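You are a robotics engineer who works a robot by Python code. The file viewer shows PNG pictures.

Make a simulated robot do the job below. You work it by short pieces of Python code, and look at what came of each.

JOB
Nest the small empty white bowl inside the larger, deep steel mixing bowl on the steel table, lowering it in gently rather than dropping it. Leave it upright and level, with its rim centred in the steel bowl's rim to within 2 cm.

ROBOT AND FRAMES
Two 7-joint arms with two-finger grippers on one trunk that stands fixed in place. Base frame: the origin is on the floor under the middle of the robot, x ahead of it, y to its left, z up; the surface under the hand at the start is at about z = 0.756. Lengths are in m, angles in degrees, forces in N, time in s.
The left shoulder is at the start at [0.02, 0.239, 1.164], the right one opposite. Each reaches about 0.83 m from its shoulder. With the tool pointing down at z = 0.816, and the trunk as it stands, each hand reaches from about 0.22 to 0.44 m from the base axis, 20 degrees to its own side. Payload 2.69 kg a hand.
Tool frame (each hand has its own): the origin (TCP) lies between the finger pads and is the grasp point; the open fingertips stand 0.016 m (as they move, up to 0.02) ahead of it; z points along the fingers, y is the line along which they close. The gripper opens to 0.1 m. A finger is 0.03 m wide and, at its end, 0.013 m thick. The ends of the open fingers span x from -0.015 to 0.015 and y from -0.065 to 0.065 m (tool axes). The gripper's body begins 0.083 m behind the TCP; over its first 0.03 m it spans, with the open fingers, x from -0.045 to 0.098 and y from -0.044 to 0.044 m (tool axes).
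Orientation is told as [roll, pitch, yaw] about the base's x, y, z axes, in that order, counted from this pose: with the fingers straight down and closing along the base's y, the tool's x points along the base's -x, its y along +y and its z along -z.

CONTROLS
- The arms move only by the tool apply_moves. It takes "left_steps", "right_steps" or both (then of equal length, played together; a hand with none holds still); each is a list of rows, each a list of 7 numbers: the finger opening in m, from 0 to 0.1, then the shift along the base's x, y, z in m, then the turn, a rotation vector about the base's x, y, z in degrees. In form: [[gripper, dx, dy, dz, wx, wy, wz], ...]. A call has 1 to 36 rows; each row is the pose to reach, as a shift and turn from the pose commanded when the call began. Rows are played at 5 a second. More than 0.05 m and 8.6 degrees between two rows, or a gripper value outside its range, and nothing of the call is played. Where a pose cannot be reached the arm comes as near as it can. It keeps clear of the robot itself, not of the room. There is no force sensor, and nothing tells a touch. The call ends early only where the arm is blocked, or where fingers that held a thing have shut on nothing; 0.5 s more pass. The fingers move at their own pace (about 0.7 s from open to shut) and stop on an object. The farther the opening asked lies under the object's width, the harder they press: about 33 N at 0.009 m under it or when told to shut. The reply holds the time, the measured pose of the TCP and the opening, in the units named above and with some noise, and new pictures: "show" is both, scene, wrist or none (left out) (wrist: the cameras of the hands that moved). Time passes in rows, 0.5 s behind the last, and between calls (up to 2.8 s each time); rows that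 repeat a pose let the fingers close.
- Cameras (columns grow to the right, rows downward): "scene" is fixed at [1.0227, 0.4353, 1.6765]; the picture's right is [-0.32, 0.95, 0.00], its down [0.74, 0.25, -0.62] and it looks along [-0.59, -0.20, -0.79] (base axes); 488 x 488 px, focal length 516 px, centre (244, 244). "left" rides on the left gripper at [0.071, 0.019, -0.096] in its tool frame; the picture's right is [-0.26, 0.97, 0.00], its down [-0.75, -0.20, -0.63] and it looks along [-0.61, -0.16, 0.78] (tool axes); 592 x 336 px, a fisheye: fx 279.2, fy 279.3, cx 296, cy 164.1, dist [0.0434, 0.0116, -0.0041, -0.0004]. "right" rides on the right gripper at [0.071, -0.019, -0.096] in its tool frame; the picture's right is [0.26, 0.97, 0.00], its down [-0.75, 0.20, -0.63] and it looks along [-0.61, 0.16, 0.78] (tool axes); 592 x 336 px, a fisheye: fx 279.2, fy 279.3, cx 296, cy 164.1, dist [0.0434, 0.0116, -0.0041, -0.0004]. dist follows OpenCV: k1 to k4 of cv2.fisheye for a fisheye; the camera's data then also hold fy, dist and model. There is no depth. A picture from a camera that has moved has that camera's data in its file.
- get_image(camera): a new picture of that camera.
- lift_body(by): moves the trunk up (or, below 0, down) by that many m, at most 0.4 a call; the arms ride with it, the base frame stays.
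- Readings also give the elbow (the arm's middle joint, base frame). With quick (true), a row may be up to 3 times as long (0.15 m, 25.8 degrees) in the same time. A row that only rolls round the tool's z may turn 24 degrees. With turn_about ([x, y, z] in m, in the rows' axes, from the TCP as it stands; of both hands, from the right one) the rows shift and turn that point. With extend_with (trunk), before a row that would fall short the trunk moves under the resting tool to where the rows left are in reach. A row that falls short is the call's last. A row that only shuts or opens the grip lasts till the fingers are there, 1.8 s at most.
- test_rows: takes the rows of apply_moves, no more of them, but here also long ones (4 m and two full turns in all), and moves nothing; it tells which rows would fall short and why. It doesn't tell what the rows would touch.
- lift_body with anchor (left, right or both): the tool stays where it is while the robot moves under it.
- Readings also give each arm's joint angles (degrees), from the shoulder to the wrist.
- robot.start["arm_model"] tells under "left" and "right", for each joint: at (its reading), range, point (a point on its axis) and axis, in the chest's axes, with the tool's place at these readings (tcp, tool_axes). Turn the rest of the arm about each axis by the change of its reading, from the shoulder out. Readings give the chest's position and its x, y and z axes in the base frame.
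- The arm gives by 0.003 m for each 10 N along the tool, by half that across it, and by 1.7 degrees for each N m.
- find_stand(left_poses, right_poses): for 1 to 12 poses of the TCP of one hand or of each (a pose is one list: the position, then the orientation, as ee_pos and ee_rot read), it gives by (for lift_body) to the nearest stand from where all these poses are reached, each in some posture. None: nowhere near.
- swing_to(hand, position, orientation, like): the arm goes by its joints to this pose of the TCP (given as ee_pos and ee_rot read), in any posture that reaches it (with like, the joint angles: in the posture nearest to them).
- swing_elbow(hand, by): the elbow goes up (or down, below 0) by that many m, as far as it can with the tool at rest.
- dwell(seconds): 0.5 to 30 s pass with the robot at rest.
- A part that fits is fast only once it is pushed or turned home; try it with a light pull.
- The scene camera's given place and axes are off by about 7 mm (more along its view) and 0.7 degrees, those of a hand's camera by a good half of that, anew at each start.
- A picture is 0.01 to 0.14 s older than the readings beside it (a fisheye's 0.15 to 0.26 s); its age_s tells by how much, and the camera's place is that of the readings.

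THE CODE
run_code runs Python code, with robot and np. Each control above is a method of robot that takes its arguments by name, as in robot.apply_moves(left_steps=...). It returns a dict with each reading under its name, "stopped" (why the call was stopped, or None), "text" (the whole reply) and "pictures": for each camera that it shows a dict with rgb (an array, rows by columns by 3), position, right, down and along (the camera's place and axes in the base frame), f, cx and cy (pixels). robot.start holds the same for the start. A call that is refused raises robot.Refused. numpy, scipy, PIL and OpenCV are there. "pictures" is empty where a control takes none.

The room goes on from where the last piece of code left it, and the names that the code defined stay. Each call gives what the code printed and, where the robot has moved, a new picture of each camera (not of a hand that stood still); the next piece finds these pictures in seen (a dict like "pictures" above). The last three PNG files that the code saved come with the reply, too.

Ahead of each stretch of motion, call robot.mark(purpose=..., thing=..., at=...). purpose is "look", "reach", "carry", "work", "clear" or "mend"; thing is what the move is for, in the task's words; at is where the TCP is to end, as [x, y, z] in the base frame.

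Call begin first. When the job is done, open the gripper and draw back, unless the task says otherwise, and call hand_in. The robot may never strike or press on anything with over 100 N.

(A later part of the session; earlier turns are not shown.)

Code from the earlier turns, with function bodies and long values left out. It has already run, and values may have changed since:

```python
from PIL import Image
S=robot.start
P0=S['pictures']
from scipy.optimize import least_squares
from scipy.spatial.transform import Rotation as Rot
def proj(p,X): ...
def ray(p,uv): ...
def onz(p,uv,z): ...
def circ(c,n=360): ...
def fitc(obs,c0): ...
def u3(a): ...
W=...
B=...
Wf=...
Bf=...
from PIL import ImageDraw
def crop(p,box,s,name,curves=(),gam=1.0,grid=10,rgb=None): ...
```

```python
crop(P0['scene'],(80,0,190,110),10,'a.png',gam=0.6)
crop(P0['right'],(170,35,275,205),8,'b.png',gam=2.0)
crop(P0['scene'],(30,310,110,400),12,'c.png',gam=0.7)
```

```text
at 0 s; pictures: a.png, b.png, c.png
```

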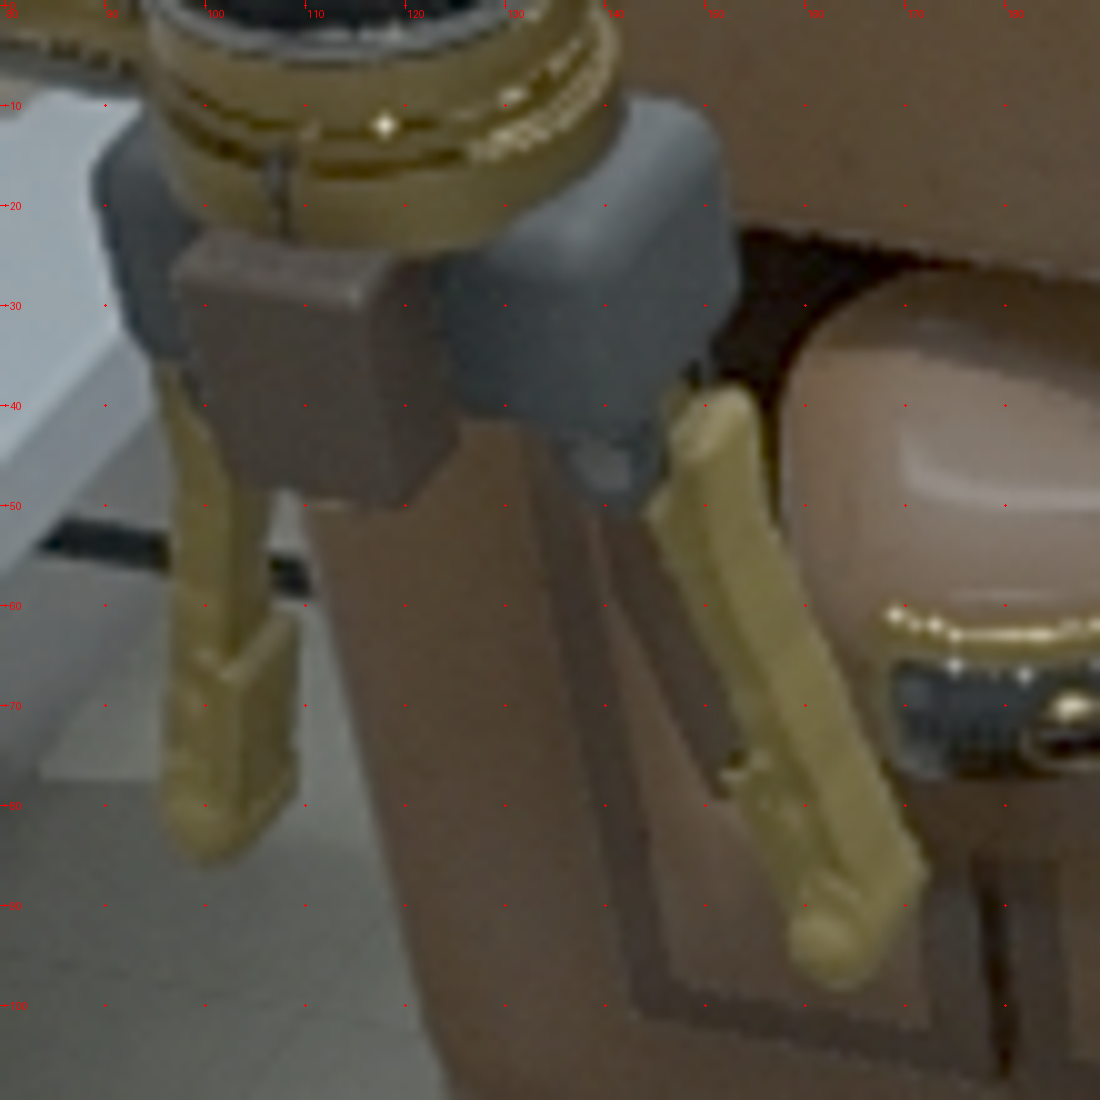

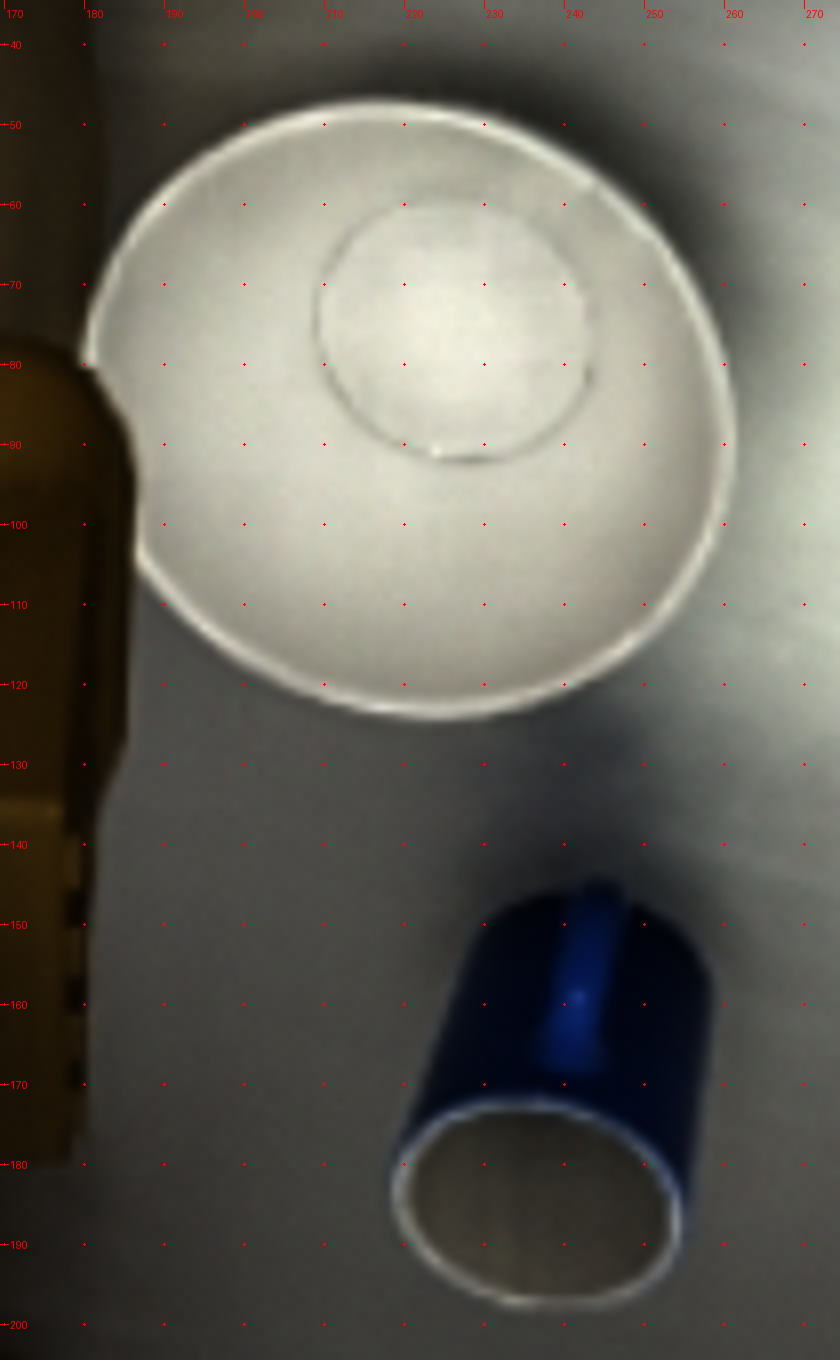

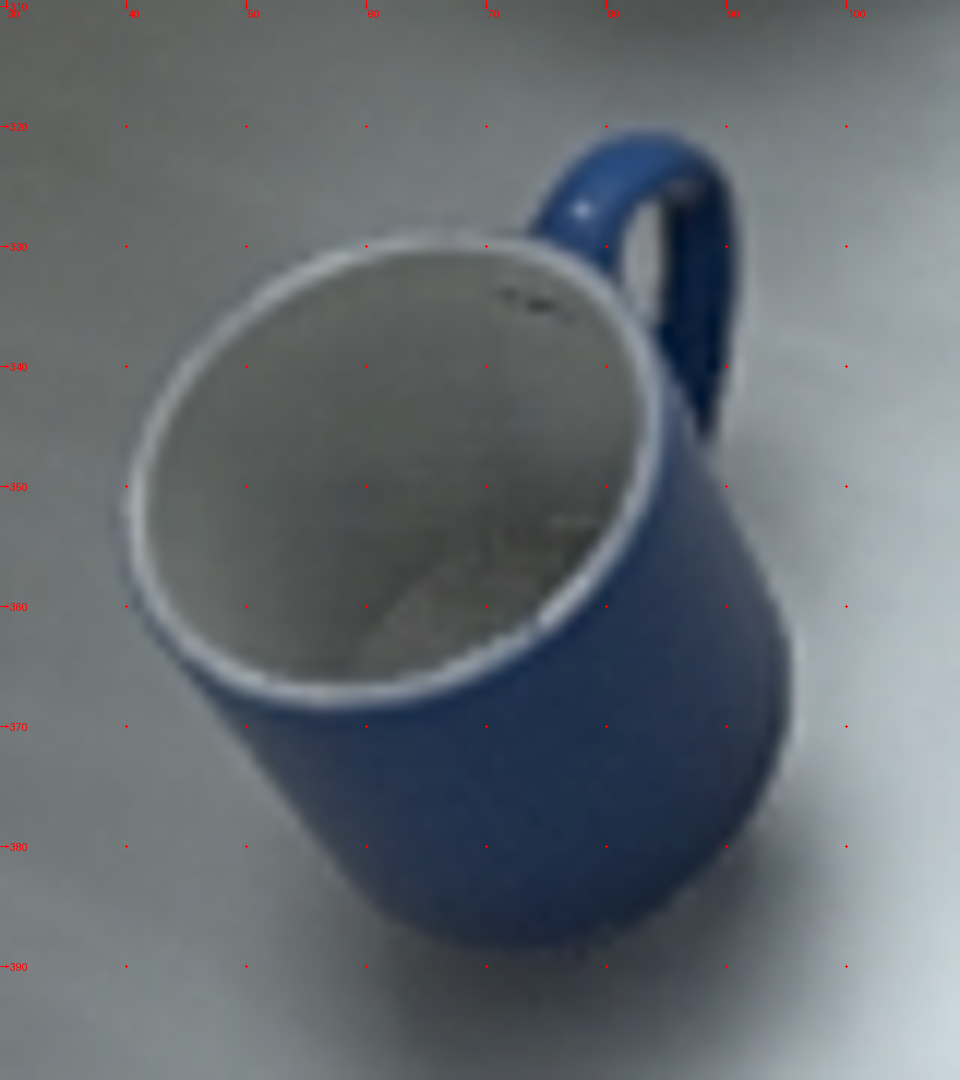

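```python
def uc(a,x0,y0,s): return np.array(a,float)/s-0.5+np.array([x0,y0])
OBS=[] # (camera name, picture, circle name, uv)
def add(cam,p,name,uv): OBS.append((cam,p,name,uv))
add('scene',P0['scene'],'wr',uc([(148,520),(180,392),(250,292),(400,183),(540,135),(660,122),(800,137),(910,192),(985,285),(1004,400),(975,520),(890,645),(750,748),(620,797),(500,811),(370,798),(250,745),(170,640)],40,225,12))
add('right',P0['right'],'wr',uc([(90,350),(115,265),(170,190),(260,130),(375,108),(490,127),(590,183),(680,278),(728,400),(718,510),(660,620),(560,688),(440,711),(320,695),(215,638),(150,570)],170,35,8))
add('left',P0['left'],'wr',uc([(153,380),(175,300),(240,252),(320,237),(440,258),(560,315),(700,412),(810,520),(885,640),(902,730),(875,812),(800,860),(700,862),(560,828),(420,758),(290,648),(195,520)],60,160,14))
add('scene',P0['scene'],'wf',uc([(463,680),(478,615),(530,548),(600,502),(690,482),(770,497),(830,540),(853,600),(480,750)],40,225,12))
add('right',P0['right'],'wf',uc([(315,315),(330,255),(375,213),(440,198),(520,218),(575,280),(590,375),(545,440),(470,461),(390,443),(335,390)],170,35,8))
add('left',P0['left'],'wf',uc([(515,320),(550,372),(610,420),(660,443)],60,160,14))
add('scene',P0['scene'],'mr',uc([(135,510),(165,400),(240,310),(340,257),(450,240),(560,260),(630,325),(655,410),(625,520),(540,622),(440,678),(330,695),(220,672),(155,600)],30,310,12))
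add('right',P0['right'],'mr',uc([(397,1190),(415,1140),(465,1110),(530,1101),(600,1118),(655,1165),(677,1225),(655,1275),(590,1303),(515,1301),(450,1275),(410,1235)],170,35,8))
# steel rim, inner edge of the flange
add('scene',P0['scene'],'sr',uc([(120,480),(150,355),(230,238),(350,157),(480,120),(600,113),(750,135),(900,195),(1030,285),(1130,400),(1185,540),(1188,650),(1150,785),(1060,900),(920,980),(760,1010),(600,997),(450,950),(300,862),(185,735),(130,600)],265,225,8))
add('right',P0['right'],'sr',uc([(128,880),(140,740),(200,605),(290,475),(420,345),(560,250),(700,195),(850,170),(1000,205),(1110,305),(1160,470),(1140,630),(1070,780),(960,915),(820,1035),(660,1120),(480,1160),(320,1145),(200,1080),(145,990)],420,75,10))
add('left',P0['left'],'sr',uc([(106,630),(135,480),(220,340),(350,225),(520,148),(730,118),(920,142),(1090,215),(1220,330),(1305,480),(1326,620),(1290,790),(1190,940),(1040,1050),(870,1110),(700,1127),(530,1107),(370,1045),(230,940),(135,790)],210,45,7))
add('scene',P0['scene'],'sf',uc([(366,765),(390,680),(470,615),(580,593),(690,622),(770,695),(806,800),(780,885),(700,955),(600,975),(490,948),(400,870)],265,225,8))
add('right',P0['right'],'sf',uc([(600,270),(617,370),(595,460),(540,525),(450,592),(350,620),(260,597)],420,75,10))
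add('left',P0['left'],'sf',uc([(480,430),(505,335),(590,257),(700,231),(810,252),(890,325),(918,420),(895,510),(600,598),(510,530)],210,45,7))
add('left',P0['left'],'wb',uc([(650,160),(700,175),(760,212),(810,255),(845,298)],60,160,14))
PTS=[('scene',P0['scene'],'sfc',uc([(580,777)],265,225,8)),('right',P0['right'],'sfc',uc([(413,420)],420,75,10))]
# fingertip rolls (front face centres) in the scene picture
TIPS=[(np.array(S['left_ee_pos']),-1,uc([(132,1028)],345,50,10)),(np.array(S['left_ee_pos']),1,uc([(820,1168)],345,50,10)),
      (np.array(S['right_ee_pos']),-1,uc([(203,825)],80,0,10)),(np.array(S['right_ee_pos']),1,uc([(835,945)],80,0,10))]
def corr(p,e):
    A=np.array([p['right'],p['down'],p['along']]).T
    A2=A@Rot.from_rotvec(e[3:]).as_matrix()
    q=dict(p);q['position']=p['position']+A@e[:3];q['right'],q['down'],q['along']=A2.T
    return q
names=['wx','wy','wz','wr','wfz','wfr','wbr','sx','sy','sz','sr','sfr','mx','my','mz','mr','tz','tipy','tipz']
x0=np.r_[[.524,-.075,.82,.074,.765,.035,.038,.467,.451,.878,.125,.055,.70,-.02,.85,.04,.756,.058,.009],np.zeros(18)]
def unpack(x):
    g=dict(zip(names,x));n=len(names)
    E={k:x[n+6*i:n+6*i+6] for i,k in enumerate(['scene','left','right'])}
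    C={'wr':[g['wx'],g['wy'],g['wz'],g['wr']],'wf':[g['wx'],g['wy'],g['wfz'],g['wfr']],'wb':[g['wx'],g['wy'],g['tz'],g['wbr']],
       'sr':[g['sx'],g['sy'],g['sz'],g['sr']],'sf':[g['sx'],g['sy'],g['tz']+0.002,g['sfr']],'mr':[g['mx'],g['my'],g['mz'],g['mr']]}
    return g,E,C
def cres(q,c,uv):
    f=lambda uv:np.hypot(*(onz(q,uv,c[2])[:,:2]-c[:2]).T)-c[3]
    r=f(uv);return r/np.hypot(f(uv+[.5,0])-f(uv-[.5,0]),f(uv+[0,.5])-f(uv-[0,.5]))
def resid(x,v=False):
    g,E,C=unpack(x);o=[]
    for cam,p,nm,uv in OBS:
        r=cres(corr(p,E[cam]),np.array(C[nm]),uv);o+=list(r/0.6)
        if v:print(cam,nm,np.round([r.mean(),r.std()],2))
    for cam,p,nm,uv in PTS:
        r=(proj(corr(p,E[cam]),C['sf'][:3])-uv).ravel();o+=list(r/0.5)
        if v:print(cam,nm,r.round(2))
    for tcp,s,uv in TIPS:
        r=(proj(corr(P0['scene'],E['scene']),tcp+[0.014,s*g['tipy'],-g['tipz']])-uv).ravel();o+=list(r/0.8)
        if v:print('tip',r.round(2))
    o+=[(g['tipy']-.058)/.002,(g['tipz']-.009)/.002,(g['tz']-.756)/.004,(g['wbr']-.038)/.005]
    for k in E:
        s=1 if k=='scene' else .55
        o+=list(E[k][:3]/(np.array([.005,.005,.008])*s))+list(E[k][3:]/(np.radians(.6)*s))
    return np.array(o)
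def solve():
    global G,E,C,xs
    r=least_squares(resid,x0,x_scale=0.01);xs=r.x;resid(r.x,True)
    sd=np.sqrt(np.diag(np.linalg.inv(r.jac.T@r.jac)))
    G,E,C=unpack(r.x)
    print({k:(round(float(a),4),round(float(b),4)) for k,a,b in zip(names,r.x,sd)})
    for k in E:print(k,(E[k][:3]*1000).round(1),np.degrees(E[k][3:]).round(2))
solve()
```

```text
scene wr [-0.01  0.29]
right wr [-0.07  0.24]
left wr [0.13 0.23]
scene wf [0.04 0.23]
right wf [-0.02  0.27]
left wf [-0.08  0.32]
scene mr [-0.02  0.21]
right mr [0.02 0.18]
scene sr [0.01 0.48]
right sr [-0.02  0.24]
left sr [-0.01  0.28]
scene sf [0.08 0.36]
right sf [0.02 0.4 ]
left sf [-0.1   0.27]
left wb [-0.03  0.14]
scene sfc [0.28 0.19]
right sfc [0.36 0.19]
tip [0.06 0.69]
tip [0.35 0.35]
tip [-0.09 -0.4 ]
tip [-0.37 -0.49]
{'wx': (0.5241, 0.0018), 'wy': (-0.0728, 0.0018), 'wz': (0.8174, 0.0024), 'wr': (0.0742, 0.0004), 'wfz': (0.7586, 0.0028), 'wfr': (0.0353, 0.0004), 'wbr': (0.0356, 0.0019), 'sx': (0.4714, 0.0016), 'sy': (0.4531, 0.0011), 'sz': (0.8718, 0.002), 'sr': (0.124, 0.0004), 'sfr': (0.0556, 0.0003), 'mx': (0.7249, 0.0017), 'my': (-0.009, 0.0019), 'mz': (0.8457, 0.0024), 'mr': (0.038, 0.0003), 'tz': (0.7504, 0.0024), 'tipy': (0.0581, 0.0007), 'tipz': (0.0096, 0.0017)}
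scene [  0.7  -2.  -11.8] [-0.21  0.22  1.22]
left [-0.4  0.1 -3. ] [-0.25 -0.36  0.21]
right [-0.5  2.9  1.4] [-0.55  0.1  -0.01]
at 0 s; pictures: none, as the robot has not moved
```

```python
Q={k:corr(P0[k],E[k]) for k in P0}
def prof(sil,c,zs):
    R=[]
    for q,uv in sil:
        R.append(np.array([np.hypot(*(onz(q,uv,z)[:,:2]-c).T) for z in zs]))
    return R
zs=G['tz']+np.arange(0,0.072,0.004)
wsil=[(Q['scene'],uc([(1018,470),(1005,545),(975,620),(920,700),(850,770),(760,825),(660,862),(560,872),(460,858),(380,835),(320,803)],40,225,12)),
      (Q['left'],uc([(270,205),(320,175),(380,153),(440,143),(500,140),(908,560),(903,490),(880,410)],60,160,14))]
R=prof(wsil,[G['wx'],G['wy']],zs)
for i,z in enumerate(zs): print(round(z-G['tz'],3),[(r[i].min().round(4),int(r[i].argmin())) for r in R])
zs=G['tz']+np.arange(0,0.125,0.01)
ssil=[(Q['scene'],uc([(230,862),(290,925),(370,985),(470,1035),(580,1063),(680,1072),(780,1060),(870,1033),(930,1003)],265,225,8)),
      (Q['right'],uc([(85,700),(90,590),(130,455),(210,325),(330,210),(480,130),(650,100),(780,112)],420,75,10))]
R=prof(ssil,[G['sx'],G['sy']],zs)
for i,z in enumerate(zs): print(round(z-G['tz'],3),[(r[i].min().round(4),int(r[i].argmin())) for r in R])
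# finger outline on the front face plane
def onx(p,uv,x):
    d=ray(p,uv);return p['position']+d*((x-p['position'][0])/d[:,0])[:,None]
t=np.array(S['left_ee_pos'])
pts={'tip bottom':(818,1210),'tip out':(875,1170),'tip in':(775,1160),'pad top in':(780,1010),'pad top':(830,1010),'out mid':(882,1000),'in mid':(808,900),'out hi':(880,820),'knuckle':(915,735),'in hi':(803,800)}
for k,v in pts.items(): print(k,(onx(Q['scene'],uc([v],345,50,10),t[0]+0.012)-t).round(4))
for k,v in {'pivR':(795,752),'pivL':(383,678),'lug bottom':(795,790),'lug out':(850,760),'body out':(905,690)}.items(): print(k,[(onx(Q['scene'],uc([v],345,50,10),t[0]+d)-t).round(4) for d in (0.015,0.025)])
for k,v in {'pivR':(1290,852),'pivL':(548,932),'knR':(1474,852),'knL':(447,960),'padtopR':(1232,432),'padtopL':(590,570),'outR':(1392,665),'inR':(1275,750),'tipR':(1265,300),'tipL':(565,460)}.items(): print(k,[(onx(Q['left'],u3([v]),t[0]-d)-t).round(4) for d in (0.01,0.015,0.022)])
```

```text
0.0 [(np.float64(0.0408), 5), (np.float64(0.0399), 7)]
0.004 [(np.float64(0.0436), 5), (np.float64(0.0409), 7)]
0.008 [(np.float64(0.0465), 5), (np.float64(0.0426), 7)]
0.012 [(np.float64(0.0494), 5), (np.float64(0.045), 7)]
0.016 [(np.float64(0.0523), 5), (np.float64(0.048), 7)]
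0.02 [(np.float64(0.0552), 5), (np.float64(0.0514), 7)]
0.024 [(np.float64(0.058), 5), (np.float64(0.0548), 6)]
0.028 [(np.float64(0.0609), 5), (np.float64(0.0572), 6)]
0.032 [(np.float64(0.0636), 3), (np.float64(0.0595), 5)]
0.036 [(np.float64(0.0657), 8), (np.float64(0.0612), 5)]
0.04 [(np.float64(0.0678), 8), (np.float64(0.0634), 5)]
0.044 [(np.float64(0.0698), 10), (np.float64(0.0661), 5)]
0.048 [(np.float64(0.071), 10), (np.float64(0.0692), 5)]
0.052 [(np.float64(0.0723), 10), (np.float64(0.0726), 5)]
0.056 [(np.float64(0.0738), 10), (np.float64(0.075), 0)]
0.06 [(np.float64(0.0751), 0), (np.float64(0.0773), 0)]
0.064 [(np.float64(0.0764), 0), (np.float64(0.0799), 0)]
0.068 [(np.float64(0.0777), 0), (np.float64(0.083), 0)]
0.0 [(np.float64(0.0786), 4), (np.float64(0.065), 4)]
0.01 [(np.float64(0.0835), 4), (np.float64(0.0726), 4)]
0.02 [(np.float64(0.0885), 4), (np.float64(0.0803), 4)]
0.03 [(np.float64(0.0935), 4), (np.float64(0.0881), 4)]
0.04 [(np.float64(0.0985), 4), (np.float64(0.0959), 4)]
0.05 [(np.float64(0.1036), 4), (np.float64(0.1035), 5)]
0.06 [(np.float64(0.1086), 4), (np.float64(0.1091), 6)]
0.07 [(np.float64(0.1135), 6), (np.float64(0.1127), 0)]
0.08 [(np.float64(0.1169), 8), (np.float64(0.1168), 0)]
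0.09 [(np.float64(0.1199), 8), (np.float64(0.1209), 7)]
0.1 [(np.float64(0.1232), 8), (np.float64(0.1253), 7)]
0.11 [(np.float64(0.1266), 8), (np.float64(0.1303), 7)]
0.12 [(np.float64(0.1302), 8), (np.float64(0.1358), 7)]
tip bottom [[ 0.012   0.0598 -0.0198]]
tip out [[ 0.012   0.0663 -0.0088]]
tip in [[ 0.012   0.0504 -0.0109]]
pad top in [[0.012  0.0431 0.0206]]
pad top [[0.012  0.0506 0.0225]]
out mid [[0.012  0.0578 0.0265]]
in mid [[0.012  0.0416 0.0434]]
out hi [[0.012  0.0481 0.0613]]
knuckle [[0.012  0.0488 0.0782]]
in hi [[0.012  0.0359 0.0624]]
pivR [array([[0.015 , 0.0321, 0.0733]]), array([[0.025 , 0.0311, 0.0808]])]
pivL [array([[ 0.015 , -0.0317,  0.0731]]), array([[ 0.025 , -0.0318,  0.0806]])]
lug bottom [array([[0.015 , 0.034 , 0.0662]]), array([[0.025 , 0.0329, 0.0739]])]
lug out [array([[0.015 , 0.0404, 0.0737]]), array([[0.025 , 0.0393, 0.0812]])]
body out [array([[0.015 , 0.0448, 0.0881]]), array([[0.025 , 0.0436, 0.0954]])]
pivR [array([[-0.01  ,  0.0324,  0.0721]]), array([[-0.015 ,  0.0312,  0.0742]]), array([[-0.022 ,  0.0296,  0.0771]])]
pivL [array([[-0.01  , -0.033 ,  0.0722]]), array([[-0.015 , -0.029 ,  0.0743]]), array([[-0.022 , -0.0235,  0.0772]])]
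knR [array([[-0.01  ,  0.0467,  0.0761]]), array([[-0.015 ,  0.0444,  0.0779]]), array([[-0.022 ,  0.0412,  0.0804]])]
knL [array([[-0.01  , -0.0446,  0.0756]]), array([[-0.015 , -0.0397,  0.0774]]), array([[-0.022 , -0.0329,  0.08  ]])]
padtopR [array([[-0.01  ,  0.0426,  0.0198]]), array([[-0.015 ,  0.0407,  0.026 ]]), array([[-0.022 ,  0.038 ,  0.0346]])]
padtopL [array([[-0.01  , -0.0424,  0.021 ]]), array([[-0.015 , -0.0377,  0.0271]]), array([[-0.022 , -0.0312,  0.0356]])]
outR [array([[-0.01  ,  0.0468,  0.057 ]]), array([[-0.015 ,  0.0445,  0.0603]]), array([[-0.022 ,  0.0414,  0.0649]])]
inR [array([[-0.01  ,  0.0337,  0.0627]]), array([[-0.015 ,  0.0325,  0.0655]]), array([[-0.022 ,  0.0307,  0.0695]])]
tipR [array([[-0.01  ,  0.0578, -0.0093]]), array([[-0.015 ,  0.0547, -0.0008]]), array([[-0.022 ,  0.0503,  0.011 ]])]
tipL [array([[-0.01  , -0.0571, -0.009 ]]), array([[-0.015 , -0.0513, -0.0005]]), array([[-0.022 , -0.0431,  0.0113]])]
at 0 s; pictures: none, as the robot has not moved
```

```python
from scipy.interpolate import CubicSpline, PchipInterpolator
R0=np.diag([-1.,1,-1])
def RR(e): return Rot.from_euler('xyz',e,degrees=True)
cmd=np.r_[S['left_ee_pos'],S['left_ee_rot'],0.1]   # x y z roll pitch yaw grip
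def torows(poses,c=None):
    c=cmd if c is None else c
    return [[float(np.clip(p[6],0,.1))]+[float(a) for a in p[:3]-c[:3]]+[float(a) for a in (RR(p[3:6])*RR(c[3:6]).inv()).as_rotvec(degrees=True)] for p in np.array(poses,float)]
def path(wps,n,c=None,ts=None,ease=True):
    c=cmd if c is None else c
    Wp=np.vstack([c,wps])
    if ts is None:
        d=np.linalg.norm(np.diff(Wp[:,:3],axis=0),axis=1)+0.001*np.linalg.norm(np.diff(Wp[:,3:6],axis=0),axis=1)+1e-6
        ts=np.r_[0,np.cumsum(d)]/d.sum()
    u=np.arange(1,n+1)/n
    if ease:u=0.5-0.5*np.cos(np.pi*u)
    return PchipInterpolator(ts,Wp)(u)
def go(poses,**k):
    global cmd,last
    last=robot.apply_moves(left_steps=torows(poses),**k);print(last['text'])
    cmd=np.array(poses[-1],float);return last
pre=[0.524,0.027,0.872,-28,0,0,0.04]
A=path([[0.46,0.22,0.99,-15,0,0,0.07],pre],16)
rest=[[0.524,0.0024,0.810,-28,0,0,0.04],[0.522,0.02,0.87,-28,0,0,0.04],[0.50,0.2,0.97,-28,0,0,.04],[0.471,0.52,0.98,-22,0,0,.04],[0.471,0.512,0.83,-19,0,0,.04],[0.471,0.52,0.812,-9,0,0,.04],[0.46,0.52,1.0,-9,0,0,.04]]
print(robot.test_rows(left_steps=torows(np.vstack([A,rest])))['text'])
```

```text
every row is in reach
at 0 s; pictures: scene
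```

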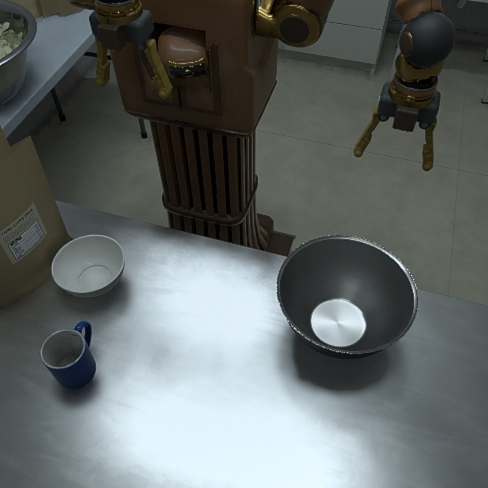

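```python
A=path([[0.465,0.23,0.985,-16,0,0,0.068],pre],20)
print(np.linalg.norm(np.diff(A[:,:3],axis=0),axis=1).max())
robot.mark(purpose='reach',thing='small white bowl',at=[0.524,0.002,0.810])
r=go(A)
```

```text
0.041955462635412645
clock: 5.3
left_ee_pos: [0.5204, 0.0231, 0.8721]
left_ee_rot: [-27.8, 0.3, -0.1]
left_grip_width: 0.0419
left_joint angles: [116.9, -5.2, 15.2, 81.9, 30.3, -33.0, -14.6]
left_elbow: [0.3161, 0.2003, 1.2823]
right_ee_pos: [0.3648, 0.0266, 1.1738]
right_ee_rot: [-0.2, 0.1, -0.1]
right_grip_width: 0.0999
right_joint angles: [129.5, 9.5, 84.3, 92.5, 128.0, 90.1, -99.0]
right_elbow: [0.2724, -0.2606, 1.3658]
left joints allow a turn about the tool's z of: [210.0, -100.0]
trunk travel left (down, up): [-0.391, 0.299]
chest position: [0.0214, -0.0007, 1.1636]
chest axes: [[0.9999, -0.0001, -0.0173], [0.0001, 1.0, 0.0], [0.0173, 0.0, 0.9999]]
at 5 s; pictures: scene, left
```

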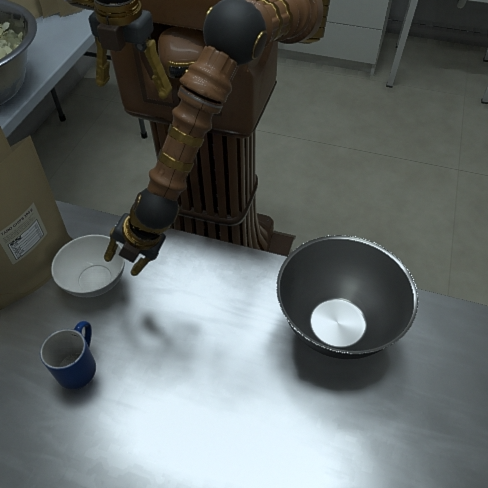

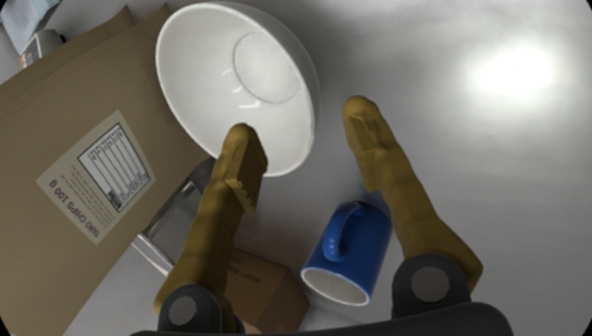

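```python
r=robot.get_image(camera='left');print(r['text'])
P1={'left':r['pictures']['left'],'scene':seen['scene']}
print({a:b for a,b in P1['left'].items() if a!='rgb'})
q=corr(P1['left'],E['left'])
crop(q,(145,0,335,190),7,'a.png',curves=[(circ(C['wr'],60),'blue'),(circ(C['wf'],40),'blue')],gam=1.2,grid=0)
crop(q,(140,80,500,336),4,'b.png',curves=[(circ(C['mr'],40),'red')],gam=0.7,grid=0)
crop(corr(P1['scene'],E['scene']),(40,180,190,310),8,'c.png',gam=0.7,grid=0)
```

```text
taken
{'position': array([0.4509, 0.0849, 0.9481]), 'right': array([ 0.2585,  0.8536, -0.4522]), 'down': array([0.7541, 0.1142, 0.6467]), 'along': array([ 0.6037, -0.5082, -0.6142]), 'f': 279.2, 'cx': 296.0, 'cy': 164.1, 'fy': 279.3, 'dist': array([ 0.0434,  0.0116, -0.0041, -0.0004]), 'model': 'fisheye', 'age_s': 0.207}
at 5 s; pictures: a.png, b.png, c.png
```

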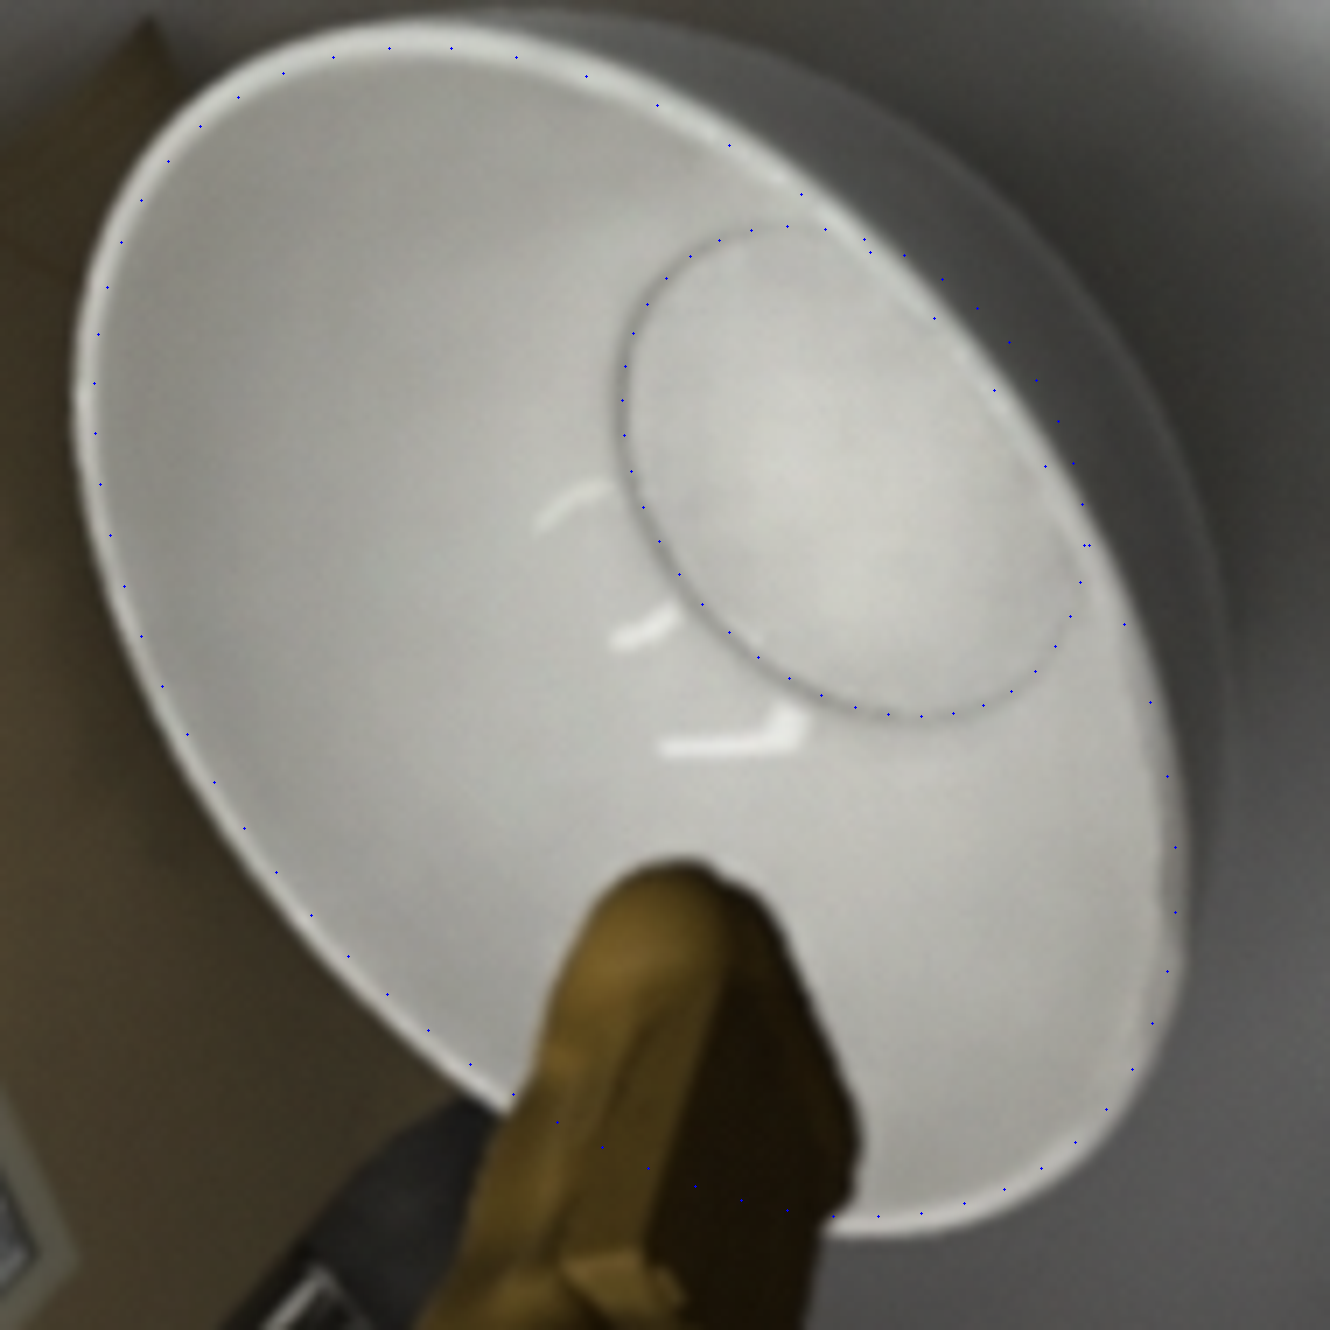

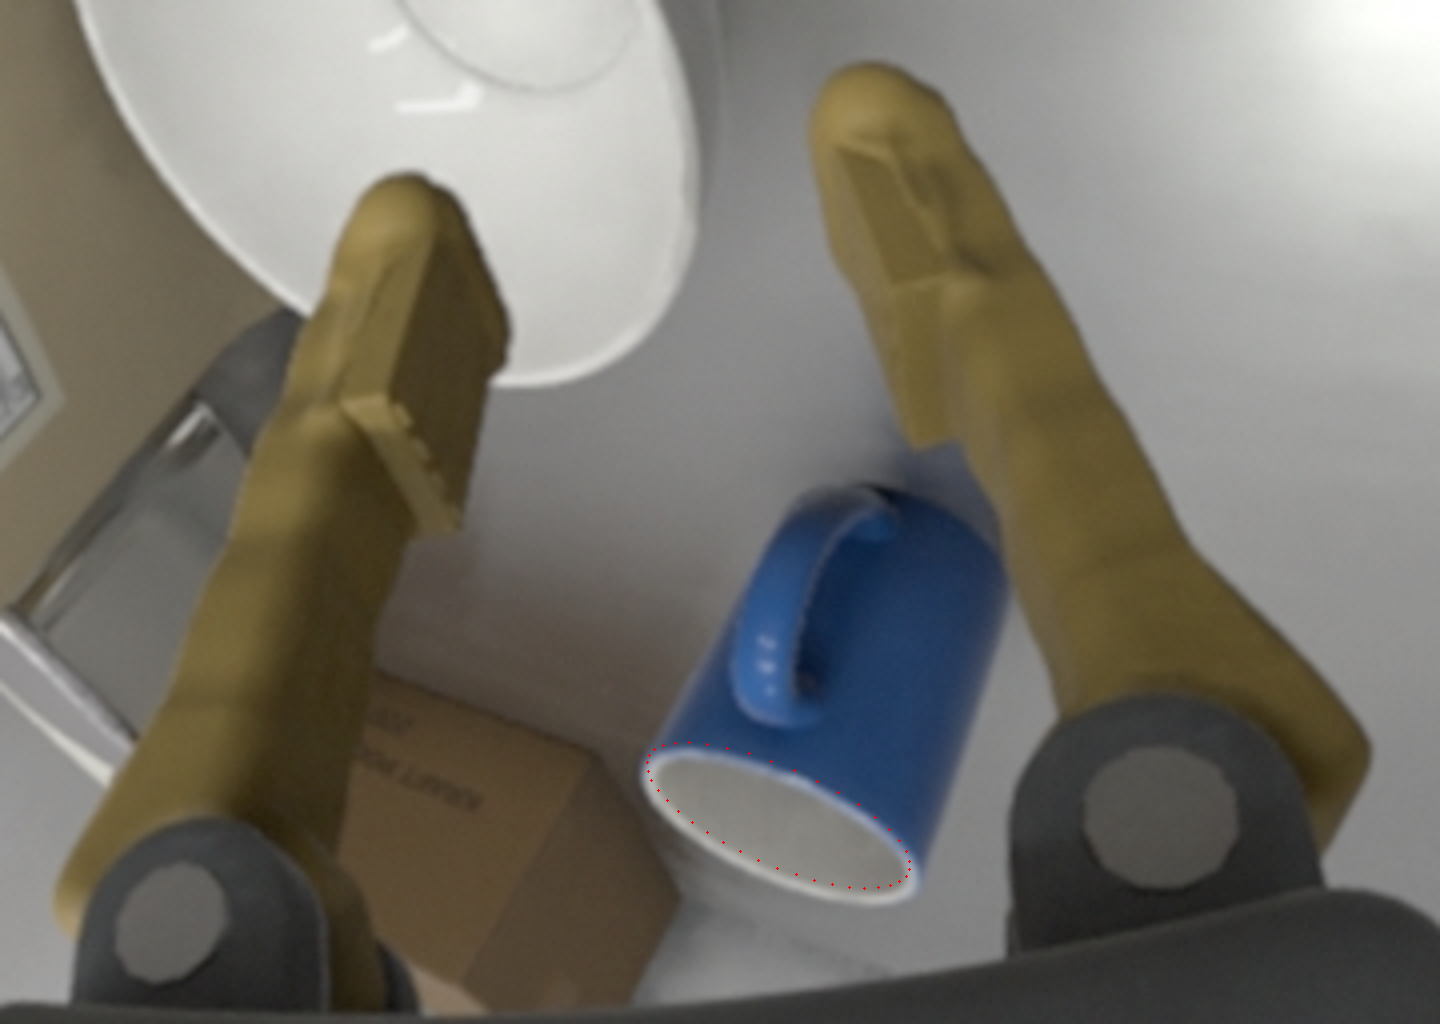

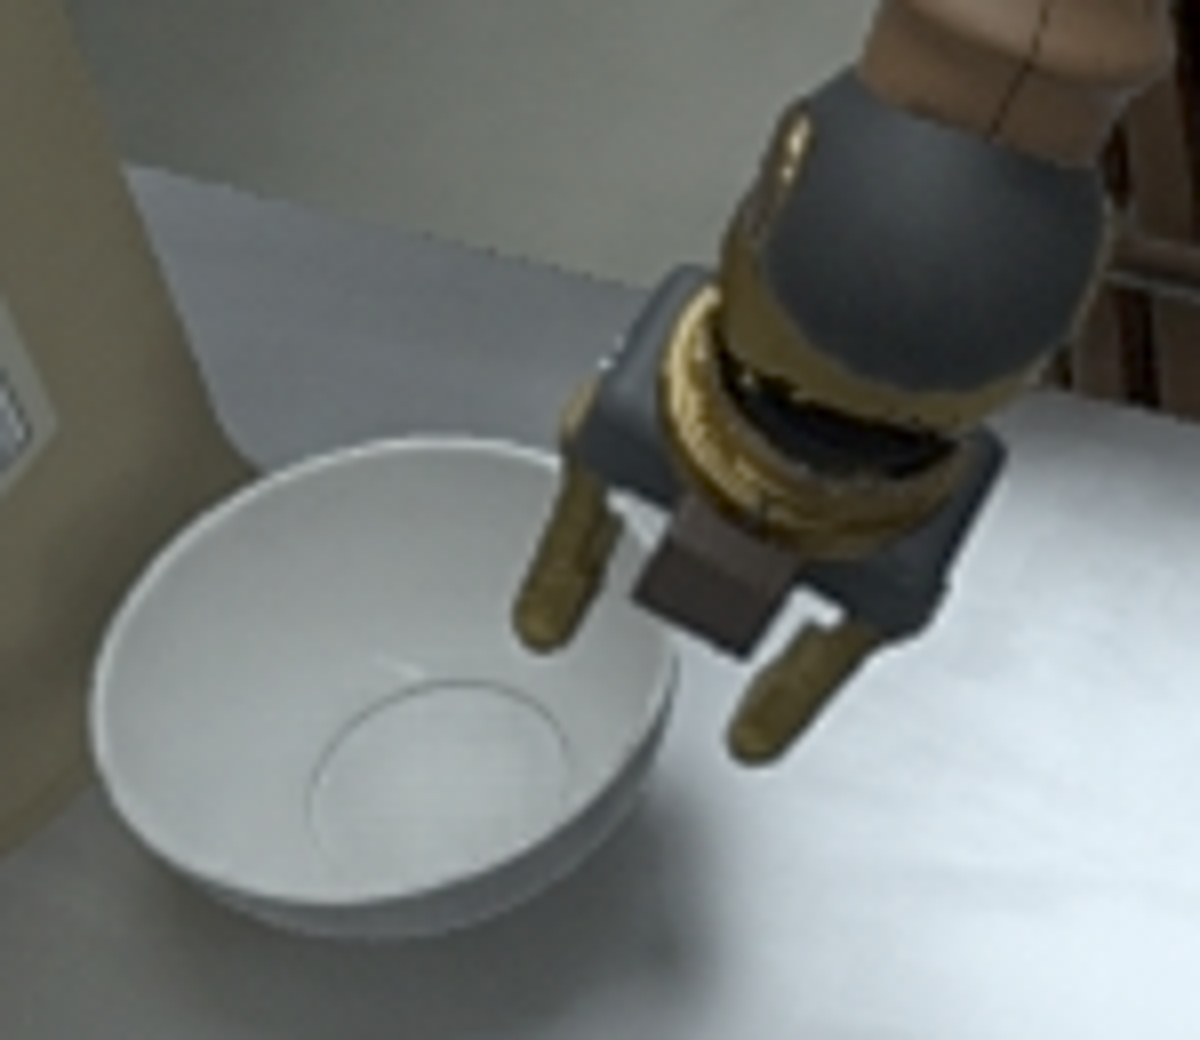

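```python
add('left',P1['left'],'wr',uc([(85,400),(100,270),(155,162),(260,73),(410,37),(560,62),(700,122),(830,213),(960,343),(1070,495),(1140,660),(1175,850),(1160,1010),(1100,1130),(1000,1205),(880,1227),(470,1075),(330,947),(210,790),(125,610)],145,0,7))
add('left',P1['left'],'wf',uc([(618,400),(635,320),(690,252),(780,224),(635,490),(705,612),(800,688),(920,720),(1010,695),(1065,630)],145,0,7))
add('left',P1['left'],'mr',uc([(647,775),(665,756),(710,755),(790,778),(860,818),(912,875),(890,898),(820,892),(740,862),(675,815)],140,80,4))
solve()
Q={k:corr(P0[k],E[k]) for k in P0}
q=corr(P1['left'],E['left'])
zs=G['tz']+np.arange(0.02,0.072,0.004)
wsil=[(Q['scene'],wsil[0][1]),(q,uc([(470,13),(540,9),(650,18),(790,62),(930,142),(1050,250),(1150,390),(1212,540),(1235,690),(1225,830),(1200,920),(1183,980)],145,0,7))]
R=prof(wsil,[G['wx'],G['wy']],zs)
for i,z in enumerate(zs): print(round(z-G['tz'],3),[(float(r[i].min().round(4)),int(r[i].argmin())) for r in R])
print('rim band',[np.hypot(*(onz(q,uc(a,145,0,7),G['wz'])[:,:2]-[G['wx'],G['wy']]).T).round(4) for a in ([(410,19),(410,57)],[(1160,850),(1190,850)],[(73,400),(97,400)])])
t=np.array(last['left_ee_pos']);Rt=RR(last['left_ee_rot']).as_matrix()@R0
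def tool_pt(q,uv,x,t,Rt):
    o=Rt.T@(q['position']-t);d=(ray(q,uv)@Rt)[0];return o+d*(x-o[0])/d[0]
for k,v in {'padtopL':(388,398),'padbotL':(435,230),'padtopR':(893,287),'padbotR':(835,148),'tipL':(390,235),'tipR':(865,115),'padtopL far':(460,528),'padtopR far':(915,447)}.items():
    print(k,[tool_pt(q,uc([v],140,80,4),x,t,Rt).round(4) for x in ((0.012,0.015) if 'far' not in k else (-.012,-.015))])
```

```text
scene wr [-0.04  0.29]
right wr [-0.11  0.23]
left wr [0.13 0.22]
scene wf [0.03 0.25]
right wf [0.   0.28]
left wf [-0.14  0.33]
scene mr [-0.03  0.2 ]
right mr [0.05 0.19]
scene sr [0.08 0.48]
right sr [-0.01  0.24]
left sr [-0.07  0.25]
scene sf [0.09 0.35]
right sf [0.02 0.4 ]
left sf [-0.12  0.32]
left wb [-0.05  0.16]
left wr [0.03 0.27]
left wf [-0.01  0.12]
left mr [0.   0.24]
scene sfc [0.31 0.2 ]
right sfc [0.41 0.14]
tip [0.22 0.72]
tip [0.55 0.34]
tip [-0.46 -0.35]
tip [-0.72 -0.48]
{'wx': (0.525, 0.0015), 'wy': (-0.0707, 0.0011), 'wz': (0.8202, 0.0018), 'wr': (0.0739, 0.0003), 'wfz': (0.762, 0.0019), 'wfr': (0.035, 0.0002), 'wbr': (0.0342, 0.0016), 'sx': (0.4723, 0.0015), 'sy': (0.4527, 0.0009), 'sz': (0.8732, 0.0017), 'sr': (0.1234, 0.0002), 'sfr': (0.0554, 0.0003), 'mx': (0.7249, 0.0015), 'my': (-0.007, 0.001), 'mz': (0.8487, 0.0016), 'mr': (0.0378, 0.0002), 'tz': (0.7523, 0.0019), 'tipy': (0.0581, 0.0007), 'tipz': (0.0102, 0.0014)}
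scene [ 0.7 -1.6 -9.5] [-0.18  0.22  1.26]
left [ 0.4  1.5 -1.2] [-0.25 -0.47  0.09]
right [1.1 3.8 2.6] [-0.67  0.06 -0.11]
0.02 [(0.0541, 5), (0.0545, 5)]
0.024 [(0.057, 5), (0.0572, 5)]
0.028 [(0.0599, 5), (0.0598, 5)]
0.032 [(0.0627, 3), (0.0625, 5)]
0.036 [(0.0649, 8), (0.0651, 4)]
0.04 [(0.067, 8), (0.0675, 8)]
0.044 [(0.0691, 9), (0.0692, 9)]
0.048 [(0.0704, 10), (0.0704, 9)]
0.052 [(0.0717, 10), (0.0712, 10)]
0.056 [(0.0731, 10), (0.0721, 10)]
0.06 [(0.0745, 0), (0.0732, 11)]
0.064 [(0.0757, 0), (0.074, 11)]
0.068 [(0.077, 0), (0.0752, 11)]
rim band [array([0.0757, 0.0721]), array([0.072, 0.075]), array([0.076 , 0.0716])]
padtopL [array([ 0.012 , -0.0184, -0.0258]), array([ 0.015 , -0.0165, -0.0295])]
padbotL [array([ 0.012 , -0.0179,  0.0006]), array([ 0.015 , -0.0159, -0.0045])]
padtopR [array([ 0.012 ,  0.0261, -0.025 ]), array([ 0.015 ,  0.0257, -0.0288])]
padbotR [array([ 0.012 ,  0.0247, -0.0014]), array([ 0.015 ,  0.0244, -0.0064])]
tipL [array([ 0.012 , -0.0234,  0.0019]), array([ 0.015 , -0.0212, -0.0033])]
tipR [array([0.012 , 0.0286, 0.0038]), array([ 0.015 ,  0.0282, -0.0015])]
padtopL far [array([-0.012 , -0.0216, -0.0199]), array([-0.015 , -0.0231, -0.0171])]
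padtopR far [array([-0.012 ,  0.0264, -0.0204]), array([-0.015 ,  0.0266, -0.0176])]
at 5 s; pictures: none, as the robot has not moved
```

```python
cmd=np.array([0.521,0.0232,0.872,-27.9,0.15,-0.05,0.04])
gp=np.array([0.525,0.0027,0.812,-25,0,0,0.034])
A=path([gp],8)
cl=gp.copy();cl[6]=0.016
cl2=gp.copy();cl2[6]=0.0
robot.mark(purpose='reach',thing='small white bowl',at=[float(a) for a in gp[:3]])
r=go(np.vstack([A,cl,cl2]))
```

```text
clock: 8.2
left_ee_pos: [0.5249, 0.0046, 0.8123]
left_ee_rot: [-24.8, -0.1, -0.1]
left_grip_width: 0.0094
left_joint angles: [107.8, -10.5, 13.2, 73.4, 29.4, -30.7, -11.7]
left_elbow: [0.329, 0.1743, 1.2339]
right_ee_pos: [0.3649, 0.0266, 1.1738]
right_ee_rot: [-0.2, 0.1, -0.1]
right_grip_width: 0.0999
right_joint angles: [129.5, 9.5, 84.3, 92.5, 128.0, 90.1, -99.0]
right_elbow: [0.2724, -0.2606, 1.3658]
left joints allow a turn about the tool's z of: [210.0, -50.0]
trunk travel left (down, up): [-0.391, 0.299]
chest position: [0.0215, -0.0006, 1.1636]
chest axes: [[0.9998, 0.0, -0.0174], [0.0, 1.0, -0.0001], [0.0174, 0.0001, 0.9998]]
at 8 s; pictures: scene, left
```

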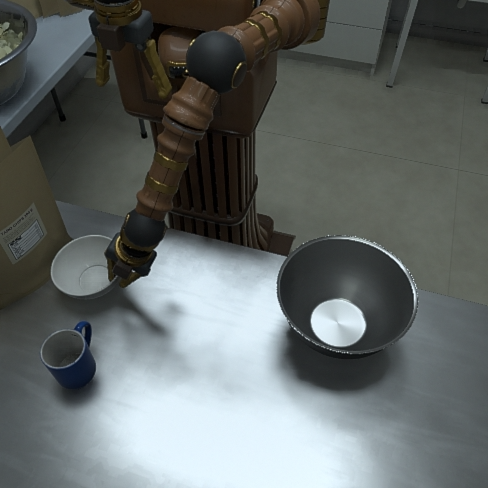

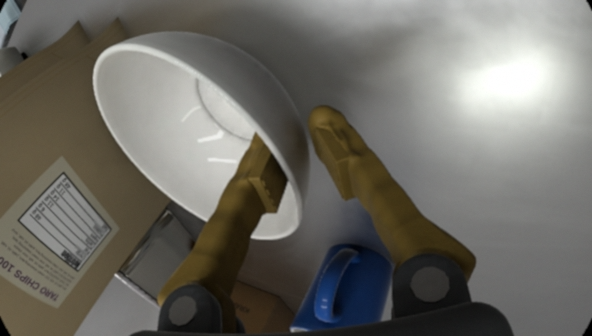

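```python
r=robot.get_image(camera='left');print(r.keys())
P2={'left':r['pictures']['left'],'scene':robot.get_image(camera='scene')['pictures']['scene']}
q=corr(P2['left'],E['left'])
crop(q,(80,20,400,260),5,'a.png',curves=[(circ(C['wr'],90),'blue'),(circ(C['wf'],40),'blue')],gam=0.9,grid=0)
crop(corr(P2['scene'],E['scene']),(40,200,180,310),9,'c.png',curves=[(circ(C['wr'],90),'blue'),(circ(C['wf'],40),'blue')],gam=0.7,grid=0)
```

```text
dict_keys(['stopped', 'text', 'taken', 'pictures'])
at 8 s; pictures: a.png, c.png
```

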